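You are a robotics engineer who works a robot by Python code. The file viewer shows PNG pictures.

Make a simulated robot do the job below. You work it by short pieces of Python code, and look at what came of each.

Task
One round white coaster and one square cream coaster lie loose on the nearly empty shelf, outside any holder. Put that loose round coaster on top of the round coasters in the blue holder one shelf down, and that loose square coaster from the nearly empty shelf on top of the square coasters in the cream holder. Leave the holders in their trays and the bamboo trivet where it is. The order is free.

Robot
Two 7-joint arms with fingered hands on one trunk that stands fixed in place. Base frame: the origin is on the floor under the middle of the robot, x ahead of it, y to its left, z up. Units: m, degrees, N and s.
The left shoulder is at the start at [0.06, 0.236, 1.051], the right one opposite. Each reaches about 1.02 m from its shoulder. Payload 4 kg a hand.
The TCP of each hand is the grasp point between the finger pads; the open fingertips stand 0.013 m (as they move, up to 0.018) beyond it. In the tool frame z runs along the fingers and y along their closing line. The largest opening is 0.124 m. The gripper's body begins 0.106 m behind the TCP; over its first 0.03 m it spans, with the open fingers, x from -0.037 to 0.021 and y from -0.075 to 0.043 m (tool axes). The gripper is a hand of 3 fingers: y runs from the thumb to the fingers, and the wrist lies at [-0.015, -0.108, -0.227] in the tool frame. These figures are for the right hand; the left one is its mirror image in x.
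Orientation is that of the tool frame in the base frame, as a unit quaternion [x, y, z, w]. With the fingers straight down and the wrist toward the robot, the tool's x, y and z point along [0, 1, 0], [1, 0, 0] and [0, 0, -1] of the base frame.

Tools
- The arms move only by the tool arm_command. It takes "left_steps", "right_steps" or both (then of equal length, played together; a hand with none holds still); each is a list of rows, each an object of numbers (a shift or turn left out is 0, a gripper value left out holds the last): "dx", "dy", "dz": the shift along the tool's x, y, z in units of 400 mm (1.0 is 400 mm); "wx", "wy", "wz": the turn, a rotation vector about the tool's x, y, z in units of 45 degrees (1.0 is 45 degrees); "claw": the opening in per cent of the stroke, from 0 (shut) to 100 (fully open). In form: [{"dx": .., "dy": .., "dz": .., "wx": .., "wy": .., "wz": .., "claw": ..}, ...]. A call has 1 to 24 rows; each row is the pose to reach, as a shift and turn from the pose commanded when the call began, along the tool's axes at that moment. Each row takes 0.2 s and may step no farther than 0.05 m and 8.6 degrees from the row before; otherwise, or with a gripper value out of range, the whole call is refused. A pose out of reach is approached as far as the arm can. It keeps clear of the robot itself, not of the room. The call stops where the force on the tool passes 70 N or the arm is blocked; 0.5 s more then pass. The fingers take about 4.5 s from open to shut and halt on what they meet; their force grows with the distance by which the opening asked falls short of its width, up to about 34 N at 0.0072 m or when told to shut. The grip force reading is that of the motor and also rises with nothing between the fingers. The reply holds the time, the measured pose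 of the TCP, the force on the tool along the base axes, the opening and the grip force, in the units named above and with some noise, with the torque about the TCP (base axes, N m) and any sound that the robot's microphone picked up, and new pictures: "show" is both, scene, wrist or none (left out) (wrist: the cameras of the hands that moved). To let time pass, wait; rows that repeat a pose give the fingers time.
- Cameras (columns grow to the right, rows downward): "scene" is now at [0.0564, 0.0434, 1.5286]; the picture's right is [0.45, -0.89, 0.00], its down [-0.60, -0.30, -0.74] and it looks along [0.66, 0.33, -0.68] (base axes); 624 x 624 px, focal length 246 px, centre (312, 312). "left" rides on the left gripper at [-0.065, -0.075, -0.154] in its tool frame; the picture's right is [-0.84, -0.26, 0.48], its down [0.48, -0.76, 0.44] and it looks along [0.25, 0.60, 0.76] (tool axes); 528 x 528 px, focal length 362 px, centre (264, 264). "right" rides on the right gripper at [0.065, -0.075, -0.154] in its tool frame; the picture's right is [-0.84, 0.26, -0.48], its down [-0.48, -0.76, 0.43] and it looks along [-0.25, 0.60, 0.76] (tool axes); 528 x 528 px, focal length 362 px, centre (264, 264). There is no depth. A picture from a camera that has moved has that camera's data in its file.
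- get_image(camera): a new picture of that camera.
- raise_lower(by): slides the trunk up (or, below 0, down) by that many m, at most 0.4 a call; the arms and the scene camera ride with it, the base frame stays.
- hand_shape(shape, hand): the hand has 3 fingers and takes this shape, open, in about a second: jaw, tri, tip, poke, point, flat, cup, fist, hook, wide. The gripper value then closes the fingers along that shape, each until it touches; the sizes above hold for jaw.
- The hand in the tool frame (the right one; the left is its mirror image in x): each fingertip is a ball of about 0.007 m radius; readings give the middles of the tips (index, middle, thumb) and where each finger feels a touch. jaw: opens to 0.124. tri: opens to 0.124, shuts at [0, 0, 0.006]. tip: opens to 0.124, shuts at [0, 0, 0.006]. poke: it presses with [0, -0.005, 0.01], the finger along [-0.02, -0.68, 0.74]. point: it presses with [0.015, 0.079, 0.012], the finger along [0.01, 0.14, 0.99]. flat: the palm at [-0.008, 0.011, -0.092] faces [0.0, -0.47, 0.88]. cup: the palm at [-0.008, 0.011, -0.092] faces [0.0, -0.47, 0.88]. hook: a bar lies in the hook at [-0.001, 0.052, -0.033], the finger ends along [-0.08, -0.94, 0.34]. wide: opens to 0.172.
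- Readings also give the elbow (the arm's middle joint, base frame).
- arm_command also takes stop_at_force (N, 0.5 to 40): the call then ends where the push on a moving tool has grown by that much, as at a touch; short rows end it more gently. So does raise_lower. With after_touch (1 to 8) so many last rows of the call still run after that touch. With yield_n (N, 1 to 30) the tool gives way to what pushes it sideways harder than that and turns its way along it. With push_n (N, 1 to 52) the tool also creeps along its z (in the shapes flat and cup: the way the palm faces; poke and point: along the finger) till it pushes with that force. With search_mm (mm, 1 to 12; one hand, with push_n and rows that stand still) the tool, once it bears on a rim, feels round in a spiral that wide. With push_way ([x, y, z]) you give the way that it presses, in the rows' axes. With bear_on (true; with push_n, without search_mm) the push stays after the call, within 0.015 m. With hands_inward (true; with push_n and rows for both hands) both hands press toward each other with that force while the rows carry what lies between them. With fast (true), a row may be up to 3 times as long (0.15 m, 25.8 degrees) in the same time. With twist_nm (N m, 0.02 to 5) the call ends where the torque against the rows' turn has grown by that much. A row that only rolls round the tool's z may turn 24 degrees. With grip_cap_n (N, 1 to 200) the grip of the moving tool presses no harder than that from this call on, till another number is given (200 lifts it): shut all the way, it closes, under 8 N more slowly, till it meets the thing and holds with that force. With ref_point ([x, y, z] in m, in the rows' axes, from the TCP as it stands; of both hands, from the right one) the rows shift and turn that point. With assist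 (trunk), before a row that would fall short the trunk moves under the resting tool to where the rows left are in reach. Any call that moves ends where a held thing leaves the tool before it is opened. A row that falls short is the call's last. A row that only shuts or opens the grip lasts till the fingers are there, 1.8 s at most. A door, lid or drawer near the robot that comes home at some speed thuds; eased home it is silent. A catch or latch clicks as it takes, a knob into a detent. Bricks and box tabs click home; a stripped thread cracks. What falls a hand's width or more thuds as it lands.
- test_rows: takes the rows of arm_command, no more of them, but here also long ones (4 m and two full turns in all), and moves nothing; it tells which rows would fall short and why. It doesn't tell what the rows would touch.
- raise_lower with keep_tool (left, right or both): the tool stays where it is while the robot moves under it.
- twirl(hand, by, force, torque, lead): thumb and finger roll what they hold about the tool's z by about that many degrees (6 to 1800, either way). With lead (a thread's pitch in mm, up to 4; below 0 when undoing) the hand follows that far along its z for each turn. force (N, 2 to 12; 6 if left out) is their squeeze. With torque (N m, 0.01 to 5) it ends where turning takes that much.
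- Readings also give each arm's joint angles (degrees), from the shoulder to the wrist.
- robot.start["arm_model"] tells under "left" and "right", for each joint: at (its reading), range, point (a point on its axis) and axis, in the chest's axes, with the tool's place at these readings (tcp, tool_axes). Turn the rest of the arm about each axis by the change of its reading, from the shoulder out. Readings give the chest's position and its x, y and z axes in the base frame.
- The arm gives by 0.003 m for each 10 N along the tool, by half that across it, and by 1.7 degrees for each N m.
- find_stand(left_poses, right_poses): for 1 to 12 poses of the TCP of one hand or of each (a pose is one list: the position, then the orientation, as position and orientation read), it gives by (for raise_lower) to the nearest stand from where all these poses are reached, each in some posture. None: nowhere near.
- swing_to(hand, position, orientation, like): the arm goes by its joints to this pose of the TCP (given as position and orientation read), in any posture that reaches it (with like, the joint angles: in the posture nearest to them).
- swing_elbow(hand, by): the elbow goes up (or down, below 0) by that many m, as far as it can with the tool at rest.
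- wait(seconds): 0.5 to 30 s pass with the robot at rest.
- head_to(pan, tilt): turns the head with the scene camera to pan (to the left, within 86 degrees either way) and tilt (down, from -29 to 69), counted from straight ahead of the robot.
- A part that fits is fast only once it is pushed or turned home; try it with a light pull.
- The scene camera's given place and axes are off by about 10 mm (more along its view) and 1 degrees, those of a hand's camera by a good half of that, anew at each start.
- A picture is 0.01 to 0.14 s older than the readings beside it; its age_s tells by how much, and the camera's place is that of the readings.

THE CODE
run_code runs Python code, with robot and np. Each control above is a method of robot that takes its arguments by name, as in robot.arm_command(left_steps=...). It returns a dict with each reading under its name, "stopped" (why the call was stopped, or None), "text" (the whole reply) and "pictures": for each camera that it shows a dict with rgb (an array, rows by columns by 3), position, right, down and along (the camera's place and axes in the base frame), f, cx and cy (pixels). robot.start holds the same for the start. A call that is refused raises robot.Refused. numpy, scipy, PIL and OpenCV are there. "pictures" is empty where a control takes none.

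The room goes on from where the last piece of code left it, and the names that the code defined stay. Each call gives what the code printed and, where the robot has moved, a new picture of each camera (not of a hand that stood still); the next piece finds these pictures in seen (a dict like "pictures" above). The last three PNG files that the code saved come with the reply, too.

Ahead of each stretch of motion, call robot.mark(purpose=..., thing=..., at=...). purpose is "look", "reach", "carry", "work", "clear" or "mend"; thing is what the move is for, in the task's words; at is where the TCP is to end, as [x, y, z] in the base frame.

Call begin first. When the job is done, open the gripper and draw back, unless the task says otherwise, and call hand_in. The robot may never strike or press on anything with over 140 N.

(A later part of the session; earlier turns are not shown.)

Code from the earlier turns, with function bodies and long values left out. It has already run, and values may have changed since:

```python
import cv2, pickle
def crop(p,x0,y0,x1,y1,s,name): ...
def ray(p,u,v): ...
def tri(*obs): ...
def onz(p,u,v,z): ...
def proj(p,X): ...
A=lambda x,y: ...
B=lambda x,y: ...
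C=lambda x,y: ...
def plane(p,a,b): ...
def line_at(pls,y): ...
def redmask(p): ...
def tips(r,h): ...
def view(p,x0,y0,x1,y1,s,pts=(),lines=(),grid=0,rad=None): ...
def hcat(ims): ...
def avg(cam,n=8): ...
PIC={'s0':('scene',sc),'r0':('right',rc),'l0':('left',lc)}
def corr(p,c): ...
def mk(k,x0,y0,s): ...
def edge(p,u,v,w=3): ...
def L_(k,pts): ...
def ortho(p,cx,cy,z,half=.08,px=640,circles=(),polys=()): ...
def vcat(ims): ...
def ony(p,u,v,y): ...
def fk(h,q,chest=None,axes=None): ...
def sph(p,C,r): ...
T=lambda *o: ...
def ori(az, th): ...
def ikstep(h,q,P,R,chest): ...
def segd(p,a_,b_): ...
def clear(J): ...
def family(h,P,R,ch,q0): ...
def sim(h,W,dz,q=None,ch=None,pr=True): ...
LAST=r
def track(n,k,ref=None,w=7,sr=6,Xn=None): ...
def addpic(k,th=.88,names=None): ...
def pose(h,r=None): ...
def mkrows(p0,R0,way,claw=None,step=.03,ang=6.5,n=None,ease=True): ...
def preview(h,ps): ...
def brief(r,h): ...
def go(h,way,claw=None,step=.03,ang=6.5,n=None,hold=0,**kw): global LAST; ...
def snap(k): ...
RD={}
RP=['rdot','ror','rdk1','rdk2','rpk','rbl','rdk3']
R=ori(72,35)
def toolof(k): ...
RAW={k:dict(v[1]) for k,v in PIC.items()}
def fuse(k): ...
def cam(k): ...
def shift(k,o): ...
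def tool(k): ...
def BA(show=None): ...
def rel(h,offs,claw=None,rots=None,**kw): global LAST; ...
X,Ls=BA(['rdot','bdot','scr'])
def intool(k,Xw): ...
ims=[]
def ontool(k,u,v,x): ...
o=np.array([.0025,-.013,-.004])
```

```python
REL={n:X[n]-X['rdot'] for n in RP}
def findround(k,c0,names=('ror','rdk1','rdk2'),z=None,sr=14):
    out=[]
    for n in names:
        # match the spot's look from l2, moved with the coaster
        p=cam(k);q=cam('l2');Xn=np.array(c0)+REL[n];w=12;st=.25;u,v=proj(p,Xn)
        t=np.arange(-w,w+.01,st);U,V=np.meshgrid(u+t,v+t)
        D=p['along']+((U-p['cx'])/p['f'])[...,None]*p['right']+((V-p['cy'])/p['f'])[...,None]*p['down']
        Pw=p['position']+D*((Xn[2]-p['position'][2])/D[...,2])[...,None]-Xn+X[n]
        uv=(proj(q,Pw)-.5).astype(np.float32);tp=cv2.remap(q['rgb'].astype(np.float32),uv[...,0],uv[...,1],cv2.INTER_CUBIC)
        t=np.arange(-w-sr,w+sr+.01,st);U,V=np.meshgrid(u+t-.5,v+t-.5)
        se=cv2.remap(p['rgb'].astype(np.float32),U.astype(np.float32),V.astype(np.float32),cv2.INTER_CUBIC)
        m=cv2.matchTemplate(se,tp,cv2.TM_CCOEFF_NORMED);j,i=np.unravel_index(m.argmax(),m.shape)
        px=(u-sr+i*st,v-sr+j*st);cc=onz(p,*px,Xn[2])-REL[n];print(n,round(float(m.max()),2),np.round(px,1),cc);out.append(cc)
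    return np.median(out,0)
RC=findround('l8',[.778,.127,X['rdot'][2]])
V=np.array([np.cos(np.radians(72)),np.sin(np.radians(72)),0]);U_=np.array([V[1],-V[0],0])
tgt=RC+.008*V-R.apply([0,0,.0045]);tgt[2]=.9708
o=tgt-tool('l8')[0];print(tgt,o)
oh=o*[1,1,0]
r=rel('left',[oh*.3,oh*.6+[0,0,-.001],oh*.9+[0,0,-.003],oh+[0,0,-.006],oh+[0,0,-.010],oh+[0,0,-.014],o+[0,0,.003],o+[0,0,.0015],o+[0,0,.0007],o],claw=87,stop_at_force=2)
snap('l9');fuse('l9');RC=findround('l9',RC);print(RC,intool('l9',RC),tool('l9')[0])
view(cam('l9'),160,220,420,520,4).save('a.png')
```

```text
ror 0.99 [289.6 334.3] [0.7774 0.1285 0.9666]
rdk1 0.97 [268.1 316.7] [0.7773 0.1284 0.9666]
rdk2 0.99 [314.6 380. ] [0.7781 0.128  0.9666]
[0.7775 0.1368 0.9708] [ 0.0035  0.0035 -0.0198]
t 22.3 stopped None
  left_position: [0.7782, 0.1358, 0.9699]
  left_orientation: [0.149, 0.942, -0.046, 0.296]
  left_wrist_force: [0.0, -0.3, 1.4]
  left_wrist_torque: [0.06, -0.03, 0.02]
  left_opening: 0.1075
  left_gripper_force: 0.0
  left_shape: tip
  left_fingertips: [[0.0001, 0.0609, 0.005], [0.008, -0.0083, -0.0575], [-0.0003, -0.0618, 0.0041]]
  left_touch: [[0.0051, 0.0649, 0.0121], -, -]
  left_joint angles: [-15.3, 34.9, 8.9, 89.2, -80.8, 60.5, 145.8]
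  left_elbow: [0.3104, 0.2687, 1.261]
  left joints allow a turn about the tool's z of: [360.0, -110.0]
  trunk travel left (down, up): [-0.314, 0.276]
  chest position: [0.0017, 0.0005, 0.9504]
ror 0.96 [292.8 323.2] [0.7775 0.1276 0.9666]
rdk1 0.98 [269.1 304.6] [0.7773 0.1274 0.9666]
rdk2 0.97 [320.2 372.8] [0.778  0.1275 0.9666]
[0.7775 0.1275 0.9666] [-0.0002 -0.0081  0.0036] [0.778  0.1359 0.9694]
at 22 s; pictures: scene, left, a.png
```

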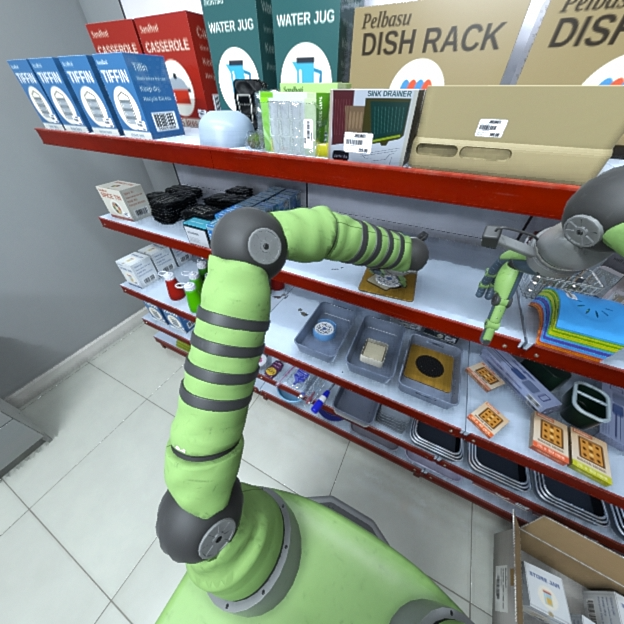

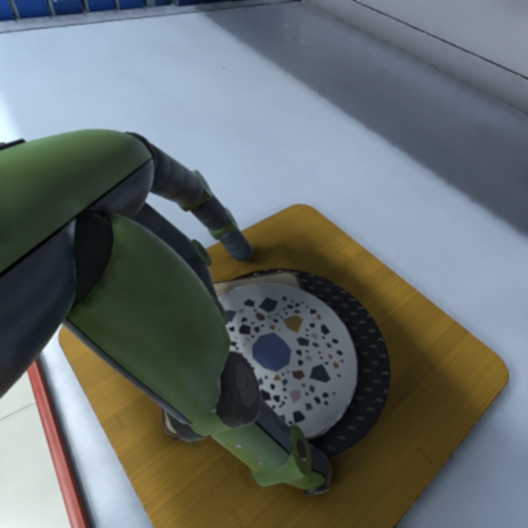

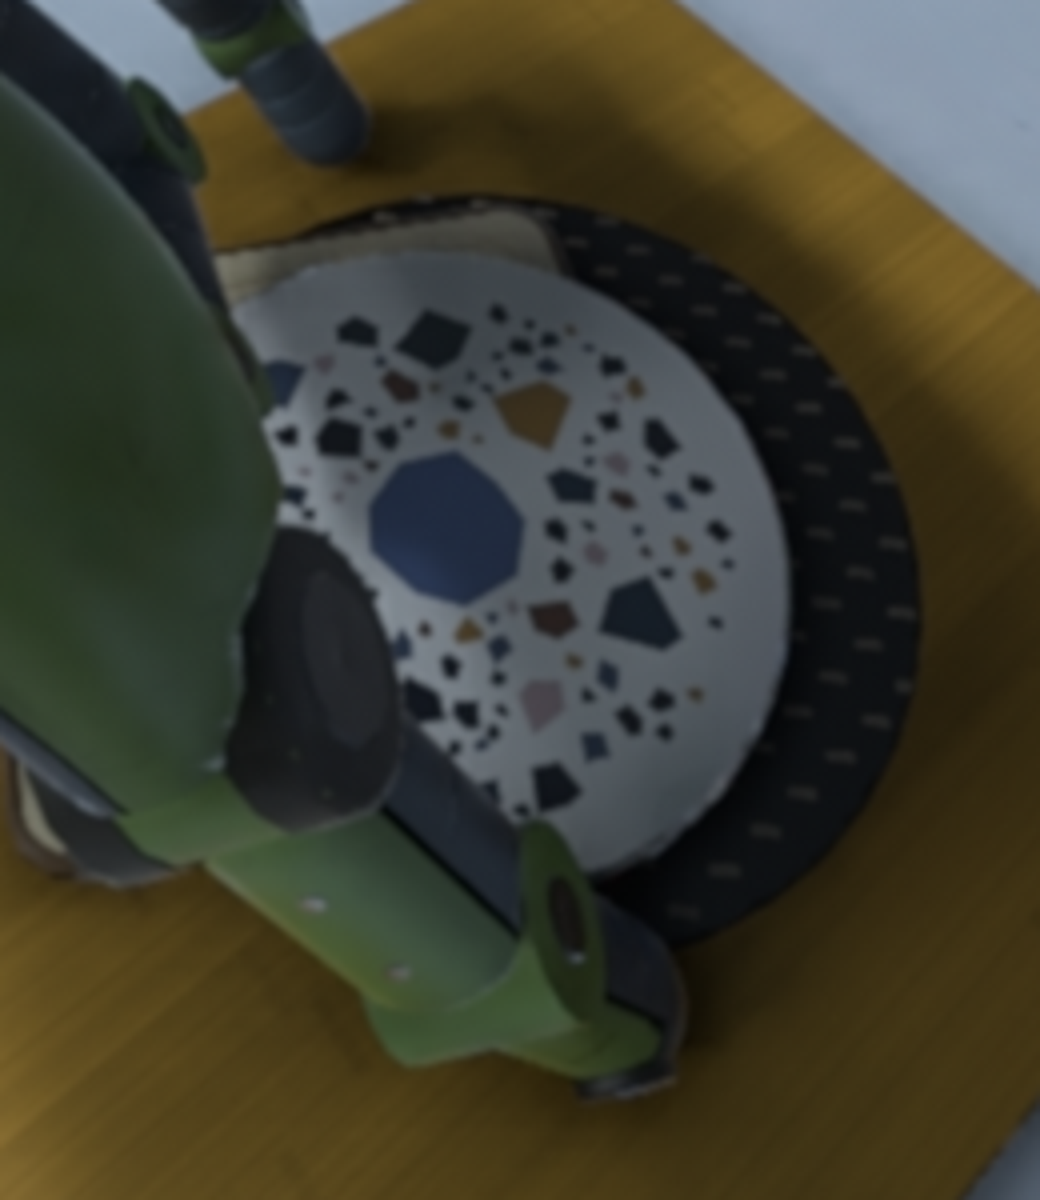

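```python
up=np.array([0,0,.0008])
r=rel('left',[up+V*t for t in(.001,.004,.007,.010,.0125,.014)])
snap('l10');fuse('l10');RC=findround('l10',RC+.009*V);print(RC,intool('l10',RC),tool('l10')[0])
view(cam('l10'),160,220,420,520,4).save('a.png')
```

```text
t 23.8 stopped None
  left_position: [0.7829, 0.1476, 0.9705]
  left_orientation: [0.148, 0.942, -0.047, 0.296]
  left_wrist_force: [-1.2, -0.4, -0.3]
  left_wrist_torque: [-0.01, 0.02, 0.02]
  left_opening: 0.1076
  left_gripper_force: 0.0
  left_shape: tip
  left_fingertips: [[0.0001, 0.0609, 0.005], [0.008, -0.0083, -0.0575], [-0.0003, -0.0618, 0.0041]]
  left_joint angles: [-14.3, 34.6, 8.6, 88.8, -80.7, 59.4, 144.7]
  left_elbow: [0.3087, 0.274, 1.2608]
  left joints allow a turn about the tool's z of: [360.0, -110.0]
  trunk travel left (down, up): [-0.314, 0.276]
  chest position: [0.0018, 0.0005, 0.9504]
ror 0.98 [293.4 329. ] [0.7814 0.1375 0.9666]
rdk1 0.97 [269.4 309.7] [0.7811 0.1374 0.9666]
rdk2 0.97 [321.2 379.6] [0.7818 0.1371 0.9666]
[0.7814 0.1374 0.9666] [ 0.0008 -0.0108  0.0042] [0.783  0.1482 0.9705]
at 24 s; pictures: scene, left, a.png
```

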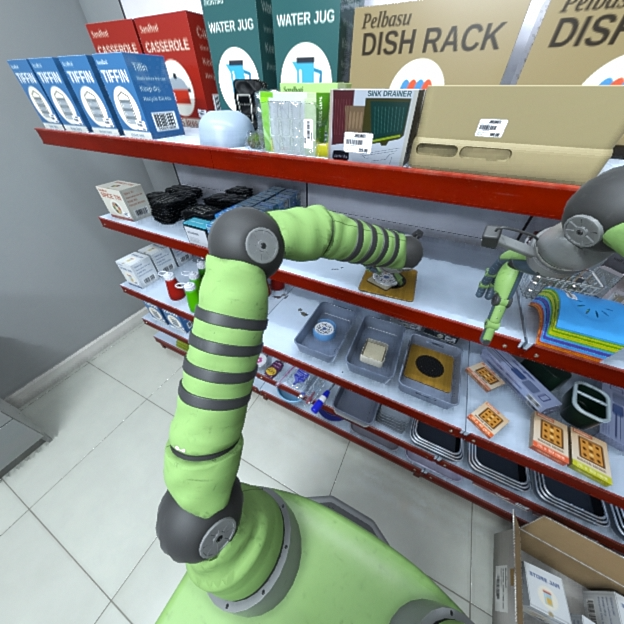

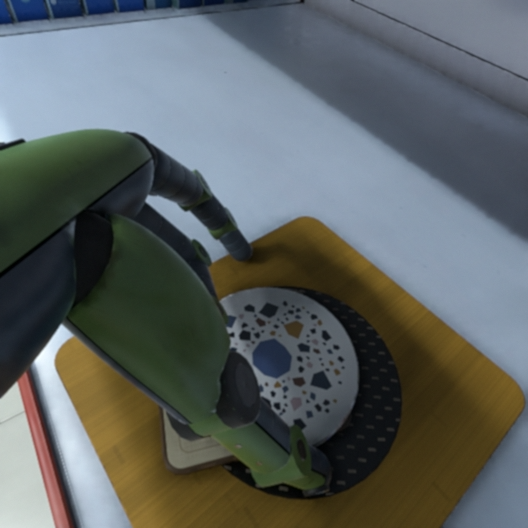

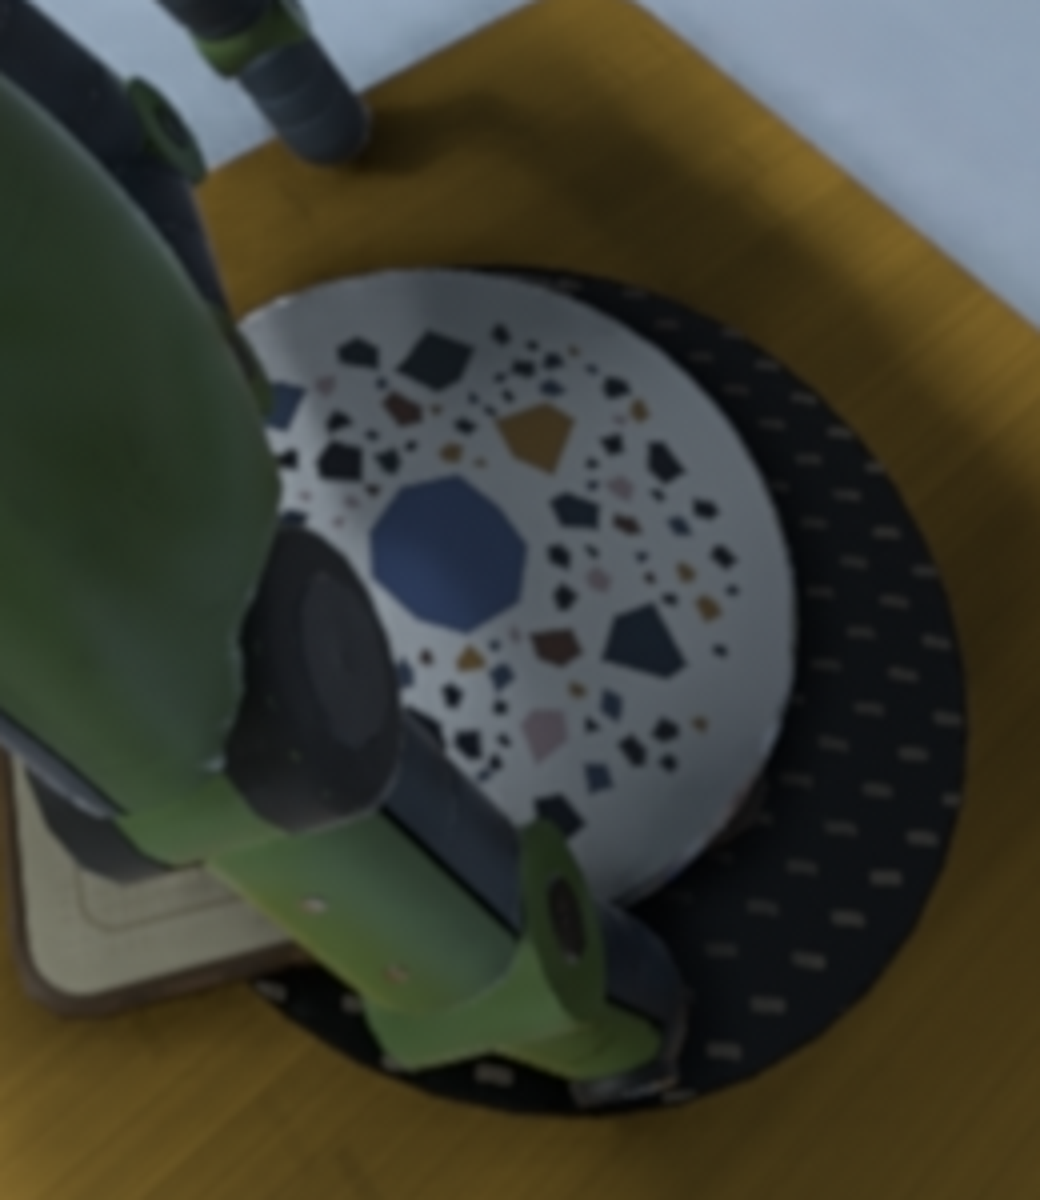

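```python
z3=np.zeros(3)
r=rel('left',[z3],claw=60,grip_cap_n=5)
snap('l11');fuse('l11');RC=findround('l11',RC+.004*V,sr=18);print(RC,intool('l11',RC),tool('l11')[0])
hcat([view(cam(k),160,220,420,520,3,grid=20) for k in('l10','l11')]).save('a.png')
```

```text
t 25.3 stopped None
  left_position: [0.7814, 0.1494, 0.9698]
  left_orientation: [0.148, 0.942, -0.047, 0.296]
  left_wrist_force: [-0.5, -0.4, 1.8]
  left_mean force: [0.21, 0.19, 1.43]
  left_wrist_torque: [-0.07, 0.04, -0.02]
  left_opening: 0.0845
  left_gripper_force: 4.8
  left_shape: tip
  left_fingertips: [[0.0012, 0.0446, 0.0046], [0.0078, -0.0084, -0.0657], [0.0001, -0.053, 0.0059]]
  left_touch: [[0.0005, 0.0406, 0.0059], -, [0.0013, -0.0453, 0.0027]]
  left_joint angles: [-14.3, 34.6, 8.6, 88.8, -80.5, 59.4, 144.6]
  left_elbow: [0.3072, 0.2774, 1.2614]
  left joints allow a turn about the tool's z of: [360.0, -110.0]
  trunk travel left (down, up): [-0.314, 0.276]
  chest position: [0.0016, 0.0005, 0.9504]
ror 0.96 [288.1 314.4] [0.7824 0.1469 0.9666]
rdk1 0.95 [264.7 296.3] [0.782  0.1468 0.9666]
rdk2 0.93 [315.3 361.8] [0.7833 0.1467 0.9666]
[0.7824 0.1468 0.9666] [ 0.0006 -0.0021  0.0036] [0.7816 0.1492 0.9699]
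at 25 s; pictures: scene, left, a.png
```

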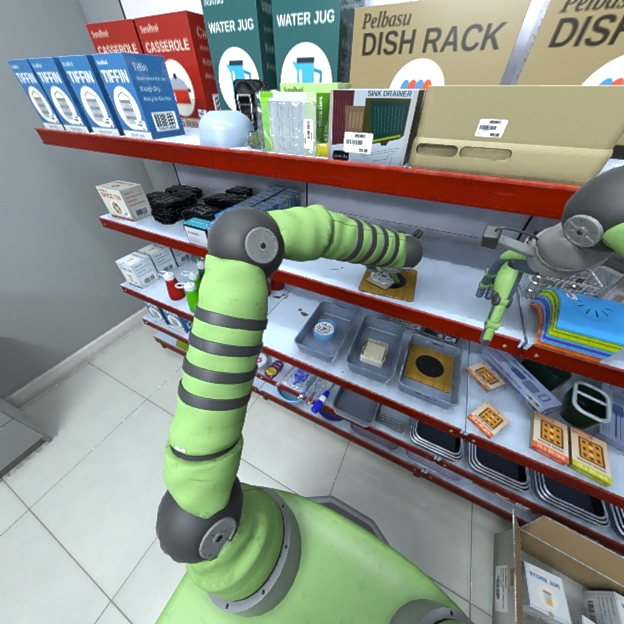

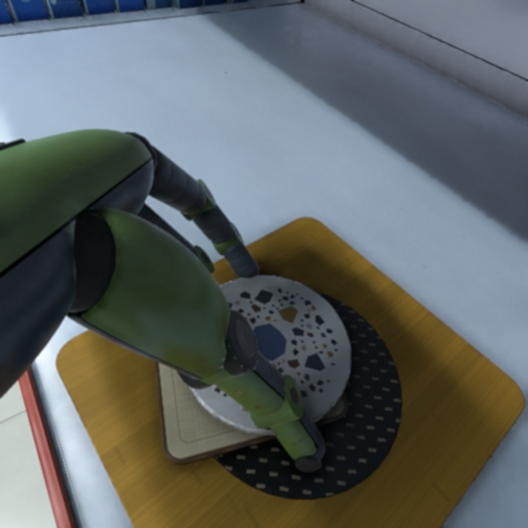

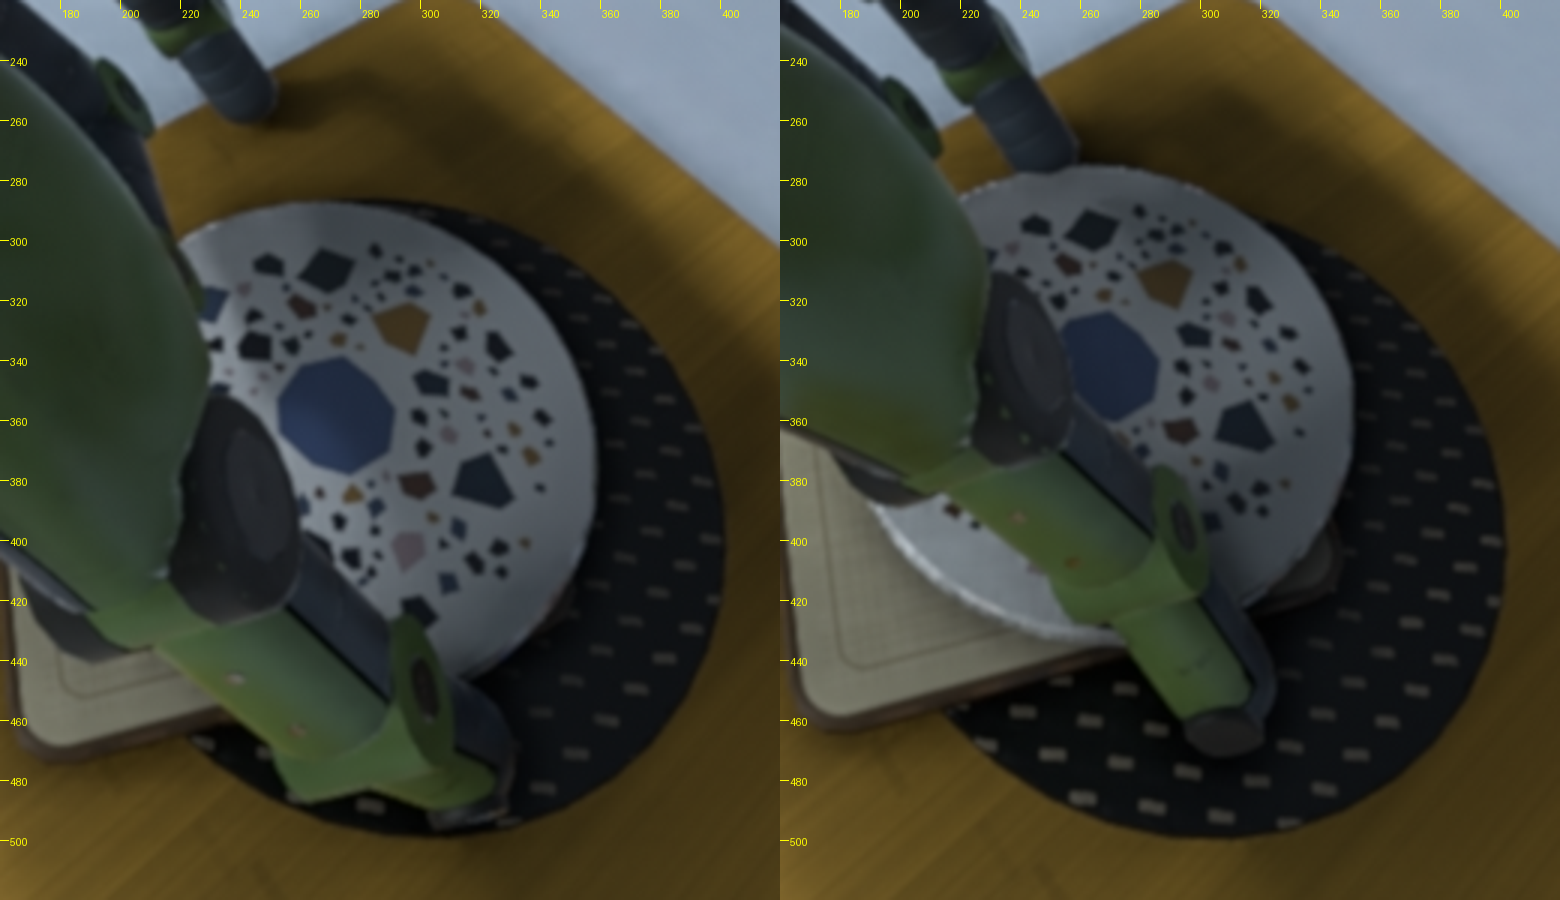

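```python
I=ontool('l11',295,394.5,-.0095);dd=np.array([-.053,.0059])-I[1:];print(I,np.degrees(np.arctan2(-dd[0],dd[1])))
r=rel('left',[np.array([0,0,t]) for t in(.001,.003,.005,.006)])
snap('l12');fuse('l12');findround('l12',RC+[0,0,.005],sr=18)
hcat([view(cam(k),160,220,420,520,3,grid=20) for k in('l11','l12')]).save('a.png')
view(snap('r12'),0,0,160,140,6).save('b.png')
```

```text
[-0.0095 -0.0364 -0.0091] 47.79958682211501
t 26.7 stopped None
  left_position: [0.7828, 0.149, 0.9783]
  left_orientation: [0.148, 0.942, -0.049, 0.298]
  left_wrist_force: [-0.4, 0.9, 3.5]
  left_wrist_torque: [-0.08, 0.0, 0.01]
  left_opening: 0.0796
  left_gripper_force: 5.2
  left_shape: tip
  left_fingertips: [[0.0003, 0.0421, 0.0053], [0.0076, -0.0064, -0.0699], [0.0007, -0.0489, 0.0049]]
  left_touch: [[0.0002, 0.0354, 0.0057], -, [0.003, -0.049, 0.011]]
  left_joint angles: [-14.4, 34.2, 8.7, 88.4, -80.0, 59.7, 143.8]
  left_elbow: [0.3073, 0.2745, 1.2641]
  left joints allow a turn about the tool's z of: [360.0, -100.0]
  trunk travel left (down, up): [-0.314, 0.276]
  chest position: [0.0017, 0.0005, 0.9505]
ror 0.98 [288.8 323. ] [0.7824 0.1435 0.9716]
rdk1 0.93 [265.4 303.8] [0.7823 0.1438 0.9716]
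rdk2 0.95 [314.7 373.3] [0.7821 0.1427 0.9716]
at 27 s; pictures: scene, left, a.png, b.png
```

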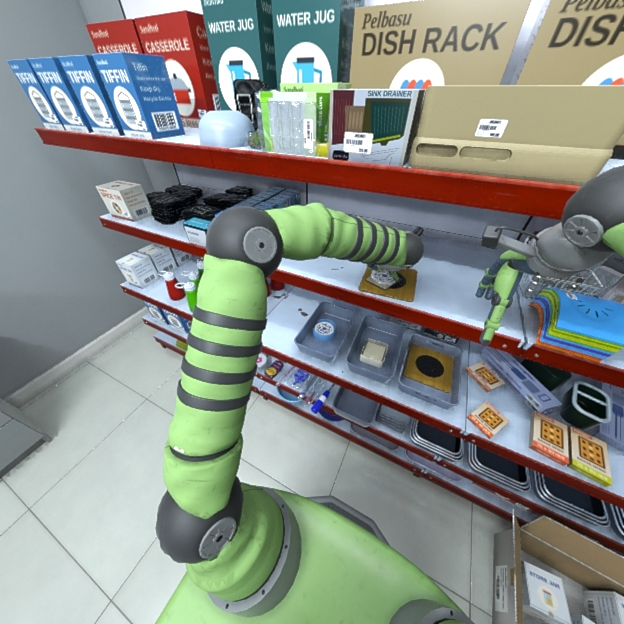

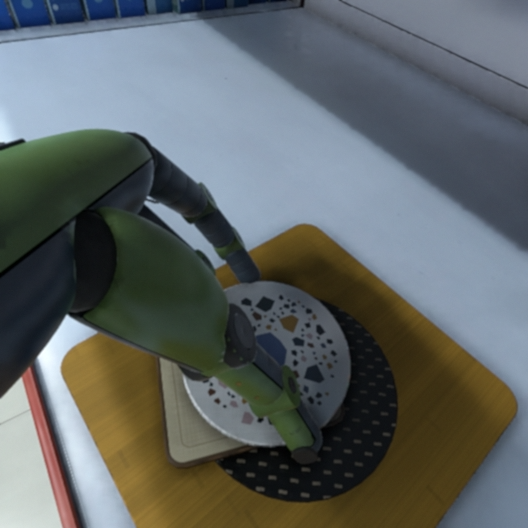

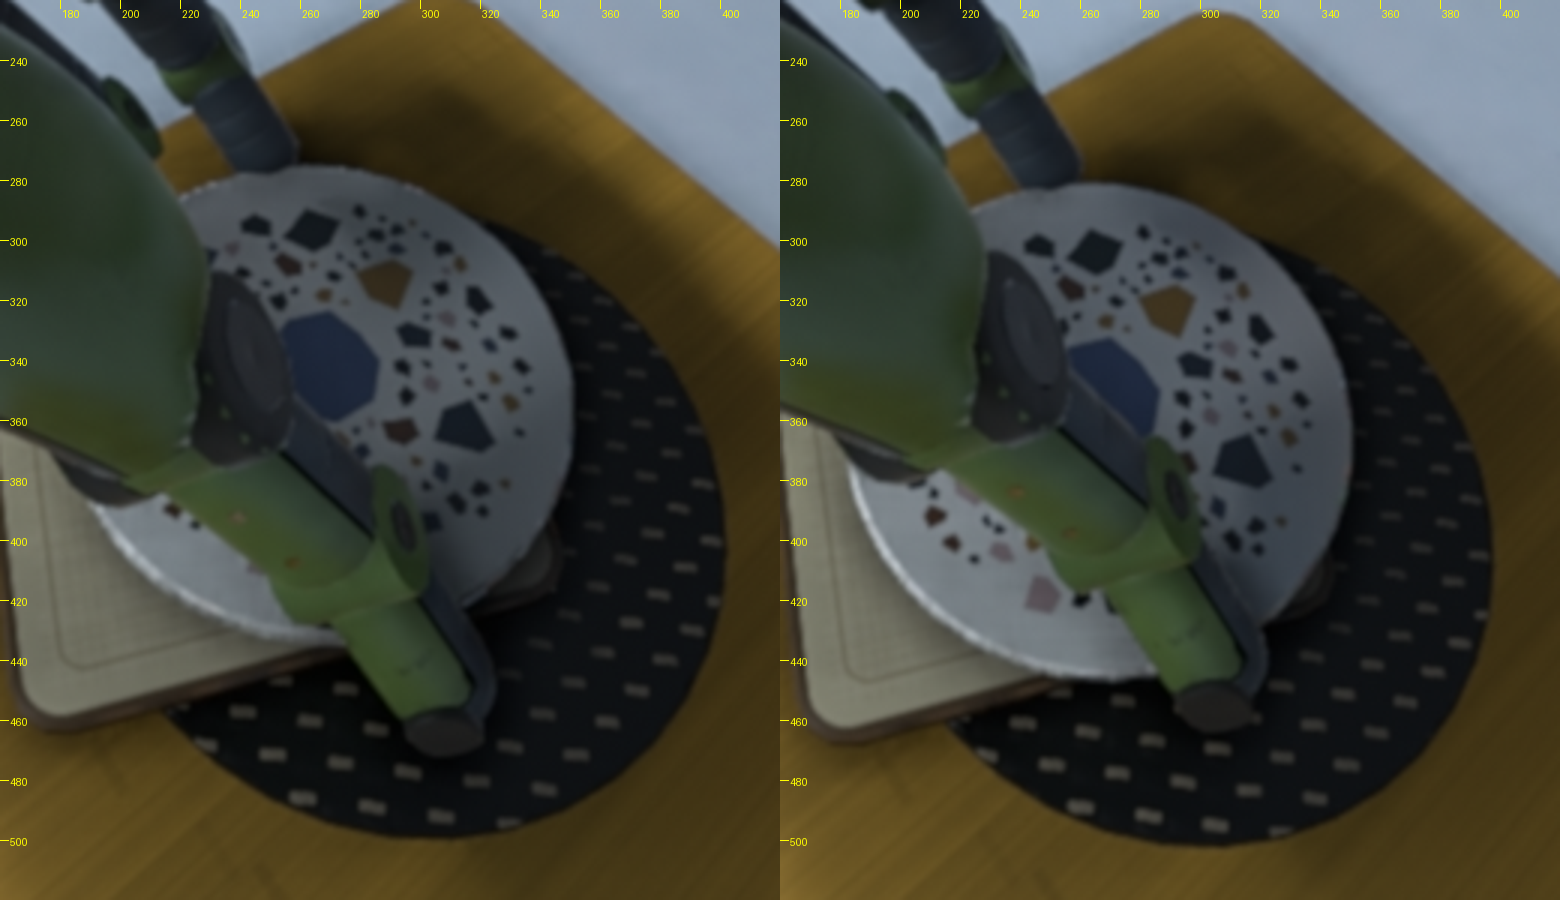

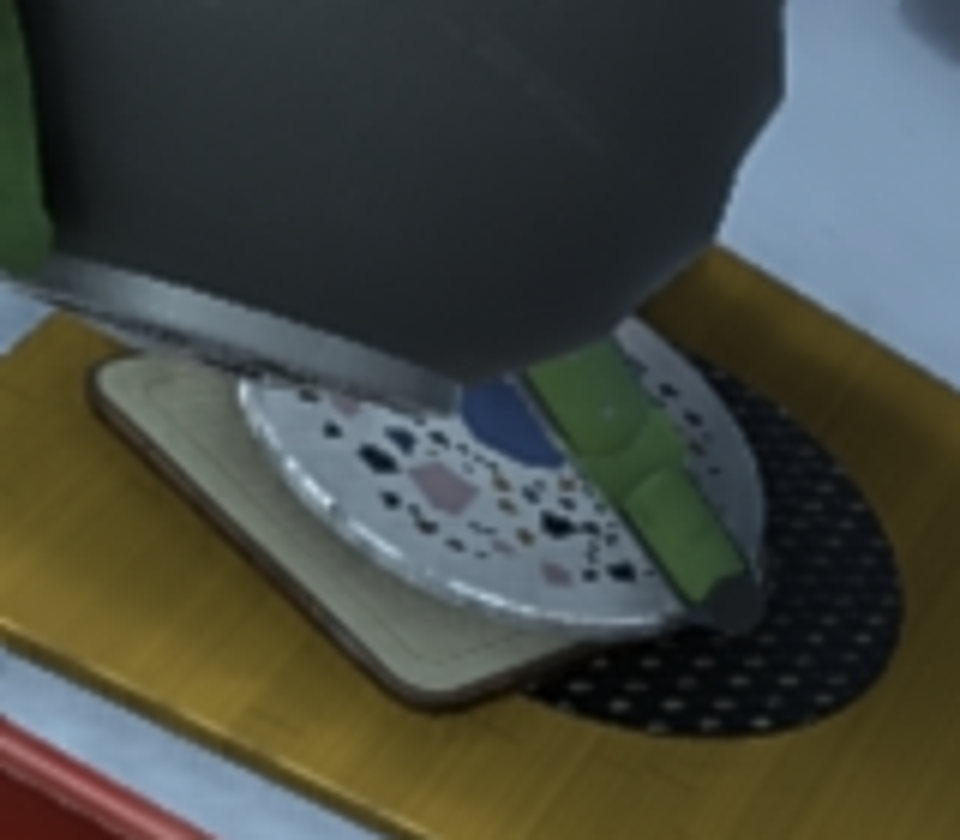

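```python
offs=[V*a_+[0,0,b_] for a_,b_ in((0,-.001),(0,-.002),(.0005,-.003),(.0015,-.004),(.0025,-.0045),(.003,-.005))]+[V*.003+[0,0,-.005-.0005*i] for i in range(1,13)]
rots=[U_*1.5*min(1,i/5) for i in range(18)]
r=rel('left',offs[:6],claw=87,rots=rots[:6])
r=rel('left',[np.array([0,0,-.0005*i]) for i in range(1,13)],stop_at_force=2.5)
snap('l13');fuse('l13');RC=findround('l13',[.782,.143,.9666],sr=18);print(RC,intool('l13',RC),tool('l13')[0])
view(cam('l13'),160,220,420,520,3).save('a.png')
```

```text
t 28.5 stopped None
  left_position: [0.7826, 0.1517, 0.972]
  left_orientation: [0.151, 0.941, -0.038, 0.3]
  left_wrist_force: [-1.9, -0.5, 4.2]
  left_wrist_torque: [-0.23, 0.04, -0.04]
  left_opening: 0.1077
  left_gripper_force: 0.0
  left_shape: tip
  left_fingertips: [[-0.0004, 0.0612, 0.0049], [0.0086, -0.0083, -0.0575], [-0.001, -0.0625, 0.0043]]
  left_touch: [-, -, [0.0027, -0.0613, 0.0092]]
  left_joint angles: [-14.7, 34.4, 8.0, 89.2, -81.7, 59.4, 145.1]
  left_elbow: [0.3093, 0.2754, 1.265]
  left joints allow a turn about the tool's z of: [360.0, -110.0]
  trunk travel left (down, up): [-0.314, 0.276]
  chest position: [0.0015, 0.0005, 0.9505]
t 30.0 stopped stopped in row 5 (left hand): the force on the tool changed by as much as was asked; the commanded pose now lies on the row's line, as far along as the tool got
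  left_position: [0.7822, 0.1518, 0.9725]
  left_orientation: [0.151, 0.941, -0.04, 0.301]
  left_wrist_force: [1.3, 0.2, 2.6]
  left_wrist_torque: [-0.18, 0.07, 0.01]
  left_opening: 0.1069
  left_gripper_force: 0.1
  left_shape: tip
  left_fingertips: [[-0.0004, 0.0612, 0.0049], [0.0086, -0.0083, -0.0575], [0.0014, -0.063, 0.0034]]
  left_touch: [-, -, [0.0051, -0.0607, 0.0077]]
  left_joint angles: [-14.7, 34.3, 8.0, 89.2, -81.6, 59.5, 145.1]
  left_elbow: [0.3034, 0.2753, 1.2643]
  left joints allow a turn about the tool's z of: [360.0, -110.0]
  trunk travel left (down, up): [-0.314, 0.276]
  chest position: [0.0017, 0.0005, 0.9504]
  stopped in row 5 (left hand): the force on the tool changed by as much as was asked; the commanded pose now lies on the row's line, as far along as the tool got
ror 0.85 [282.8 343.1] [0.7716 0.1382 0.9666]
rdk1 0.71 [255.  323.9] [0.7694 0.1388 0.9666]
rdk2 0.52 [315.7 394.2] [0.7747 0.1371 0.9666]
[0.7716 0.1382 0.9666] [ 0.0079 -0.0163  0.0014] [0.782  0.1519 0.9726]
at 30 s; pictures: scene, left, a.png
```

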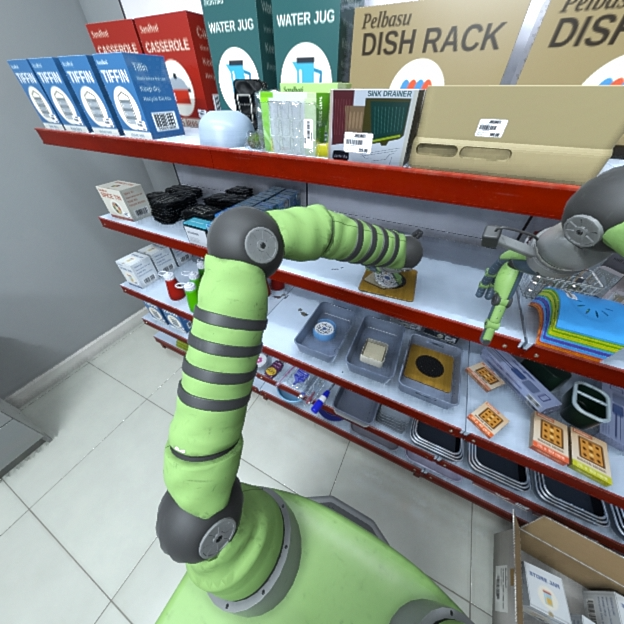

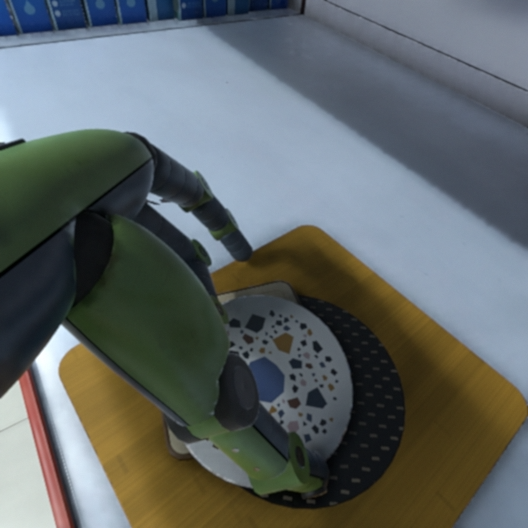

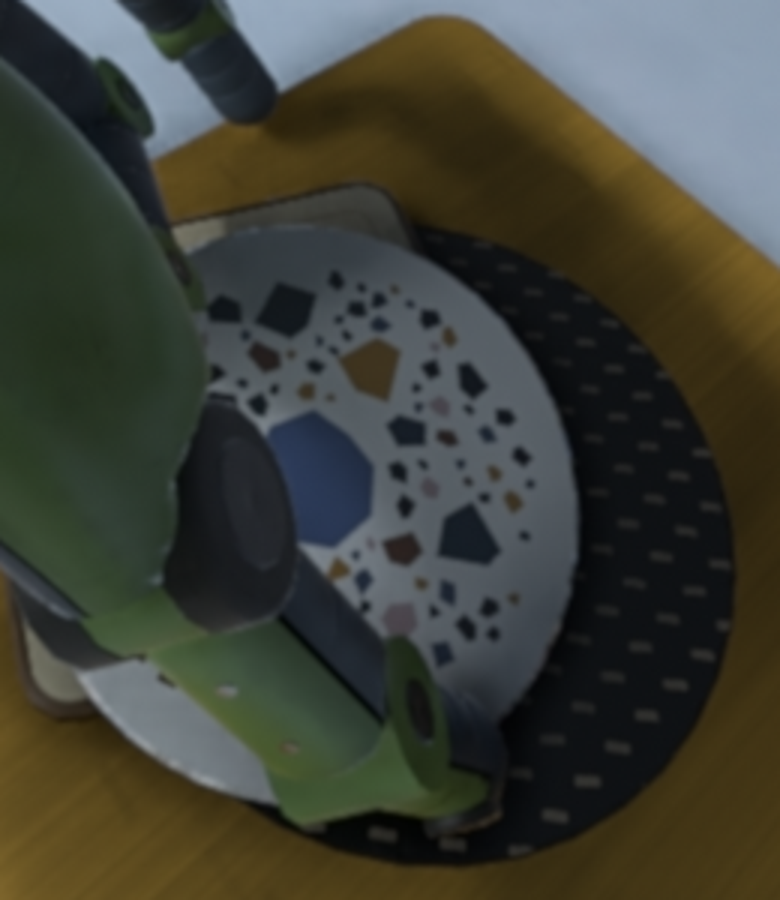

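```python
r=rel('left',[np.array([0,0,t]) for t in(.002,.005,.007)])
snap('l14');fuse('l14');snap('r14');fuse('r14')
P,R_=tool('l14');tp=P+R_.apply(LAST['left_fingertips']);print(tp)
hcat([ortho(cam('l14'),.78,.14,.9666,px=800,circles=[(t[0],t[1],.007) for t in tp]),ortho(cam('r14'),.78,.14,.9666,px=800)]).save('a.png')
hcat([ortho(cam('l2'),.79,.125,.9573,half=.13,px=800),ortho(cam('l14'),.79,.125,.9573,half=.13,px=800)]).save('b.png')
```

```text
t 31.2 stopped None
  left_position: [0.7845, 0.1519, 0.9792]
  left_orientation: [0.152, 0.941, -0.036, 0.299]
  left_wrist_force: [0.0, 0.5, 0.3]
  left_wrist_torque: [-0.03, 0.0, -0.01]
  left_opening: 0.1099
  left_gripper_force: 0.0
  left_shape: tip
  left_fingertips: [[-0.0004, 0.0612, 0.0049], [0.0086, -0.0083, -0.0575], [0.001, -0.0622, 0.0045]]
  left_joint angles: [-15.0, 34.2, 8.1, 88.5, -81.2, 60.1, 144.1]
  left_elbow: [0.3068, 0.2745, 1.2646]
  left joints allow a turn about the tool's z of: [360.0, -100.0]
  trunk travel left (down, up): [-0.314, 0.276]
  chest position: [0.0017, 0.0005, 0.9504]
[[0.8065 0.2094 0.9768]
 [0.7435 0.1556 1.021 ]
 [0.7671 0.0925 0.9734]]
at 31 s; pictures: scene, left, a.png, b.png
```

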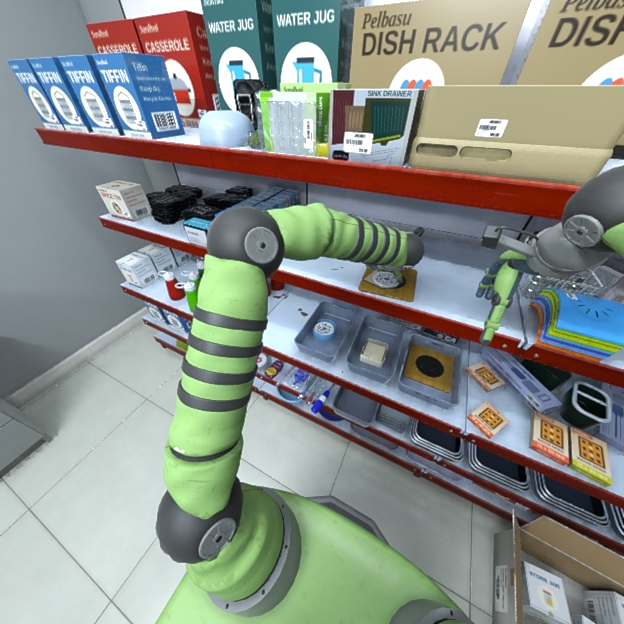

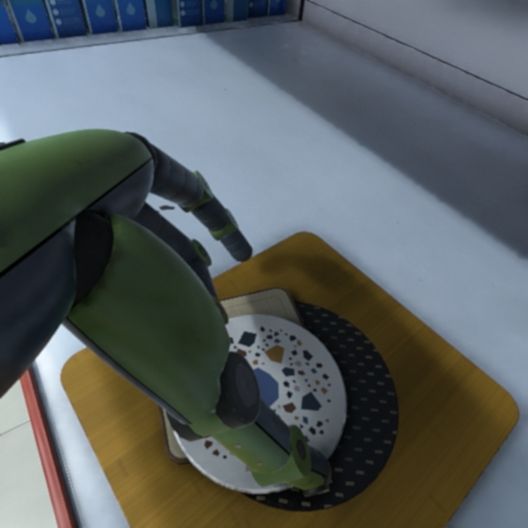

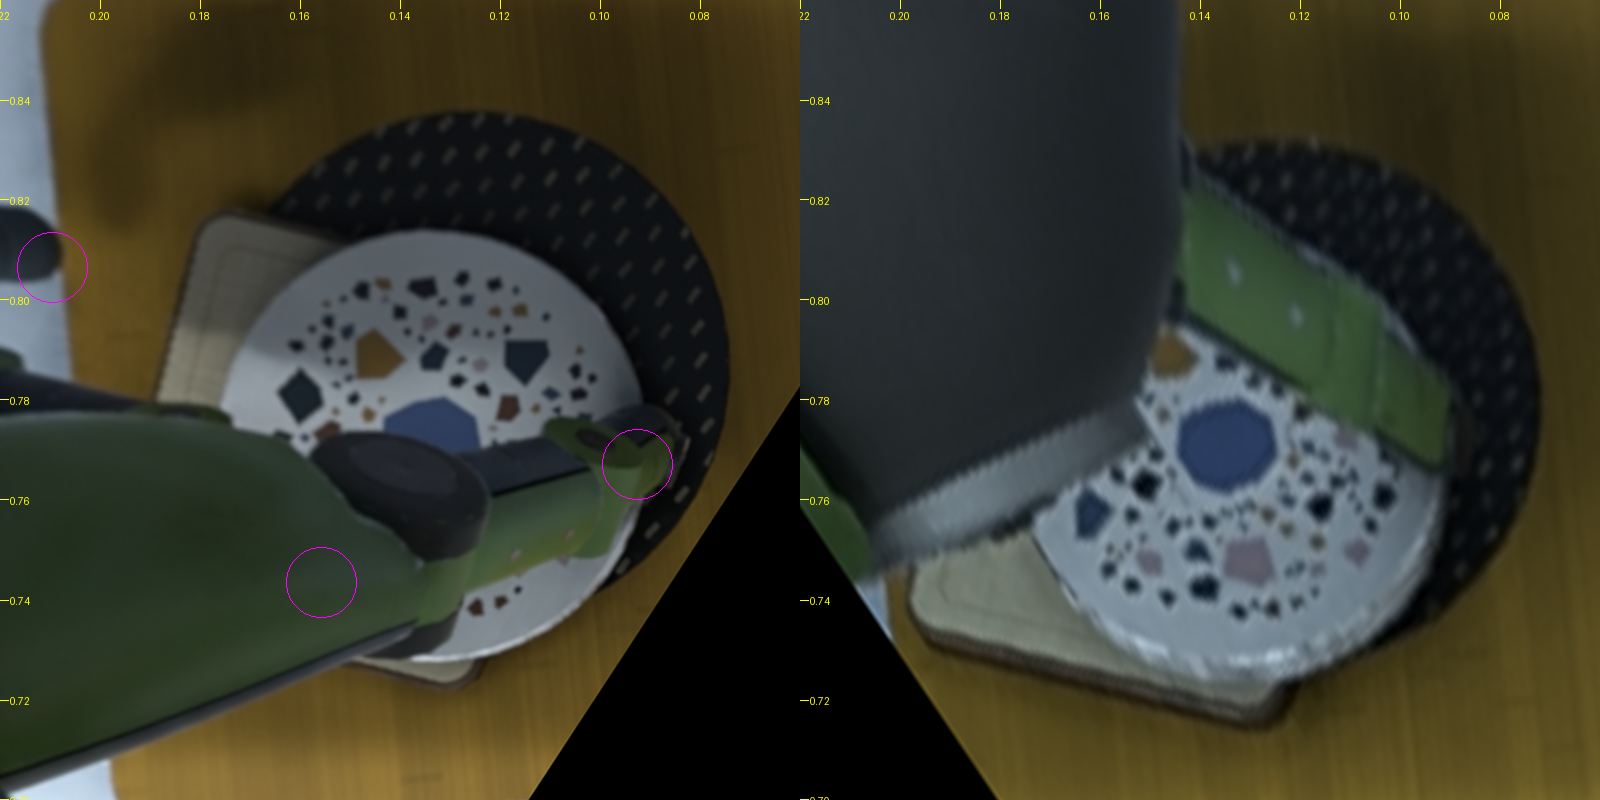

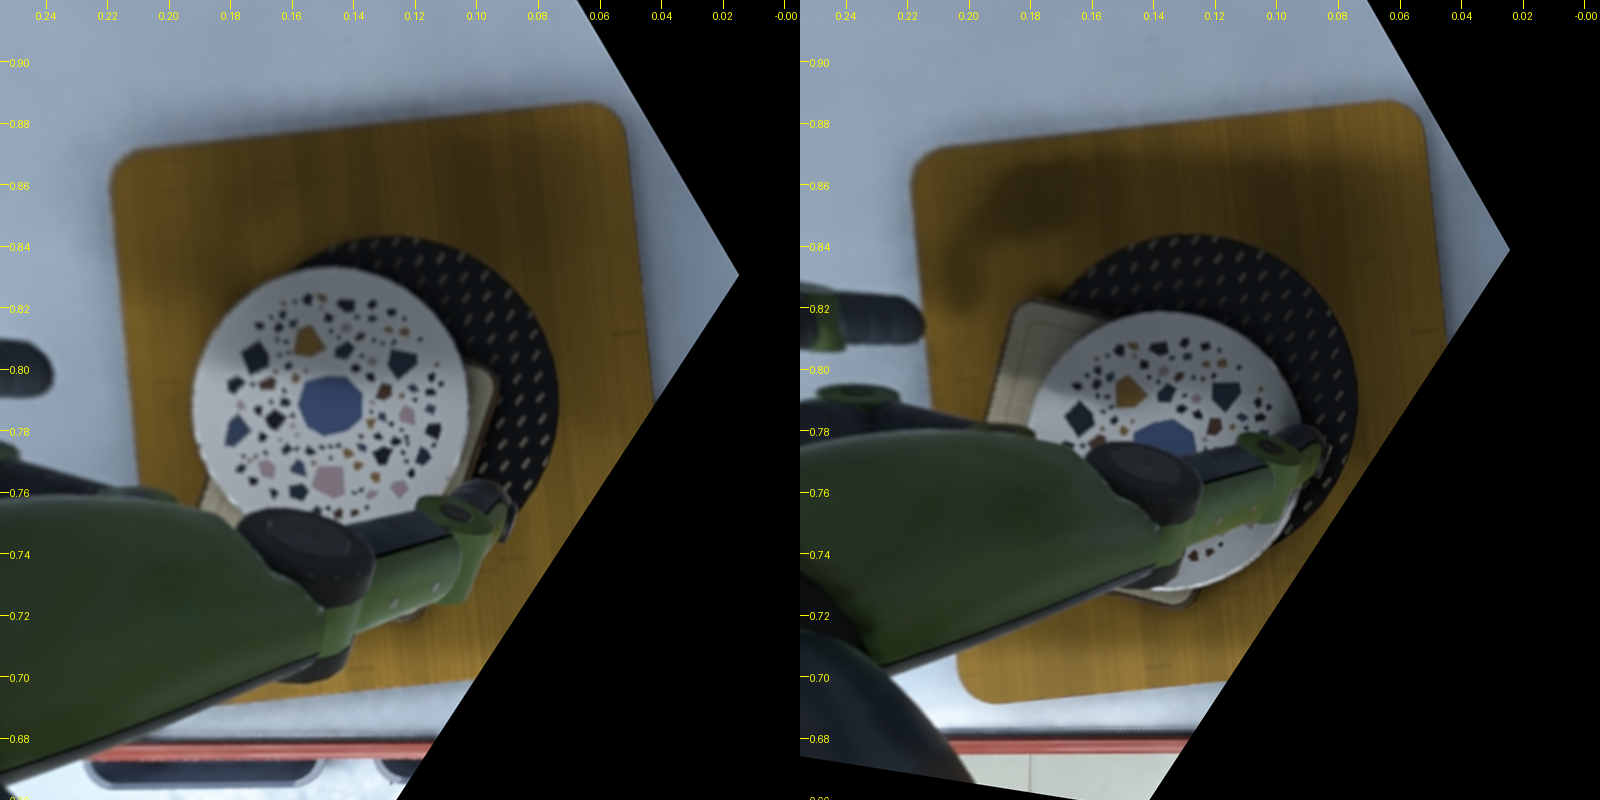

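```python
robot.mark(purpose='look',thing='thumb at the width of the coasters',at=pose('right')[0].tolist())
r=rel('right',[z3],claw=74)
snap('r15');fuse('r15')
view(cam('r15'),150,150,400,528,3,grid=20,pts=tips(r,'right'),rad=.007).save('a.png')
```

```text
t 33.5 stopped None
  right_position: [0.5117, -0.0854, 1.1162]
  right_orientation: [0.707, 0.707, -0.001, 0.0]
  right_wrist_force: [0.1, 0.2, 0.5]
  right_mean force: [0.08, 0.24, 0.08]
  right_wrist_torque: [0.03, 0.03, -0.03]
  right_opening: 0.0912
  right_gripper_force: 0.1
  right_shape: jaw
  right_fingertips: [[0.0079, 0.0521, 0.0053], [-0.009, 0.053, 0.005], [0.0, -0.0546, 0.0043]]
  right_joint angles: [-33.6, 3.7, 3.9, 103.4, -43.3, 58.9, 49.2]
  right_elbow: [0.112, -0.3344, 1.3322]
  right joints allow a turn about the tool's z of: [100.0, -150.0]
  trunk travel left (down, up): [-0.314, 0.276]
  chest position: [0.0017, 0.0005, 0.9504]
at 33 s; pictures: scene, right, a.png
```

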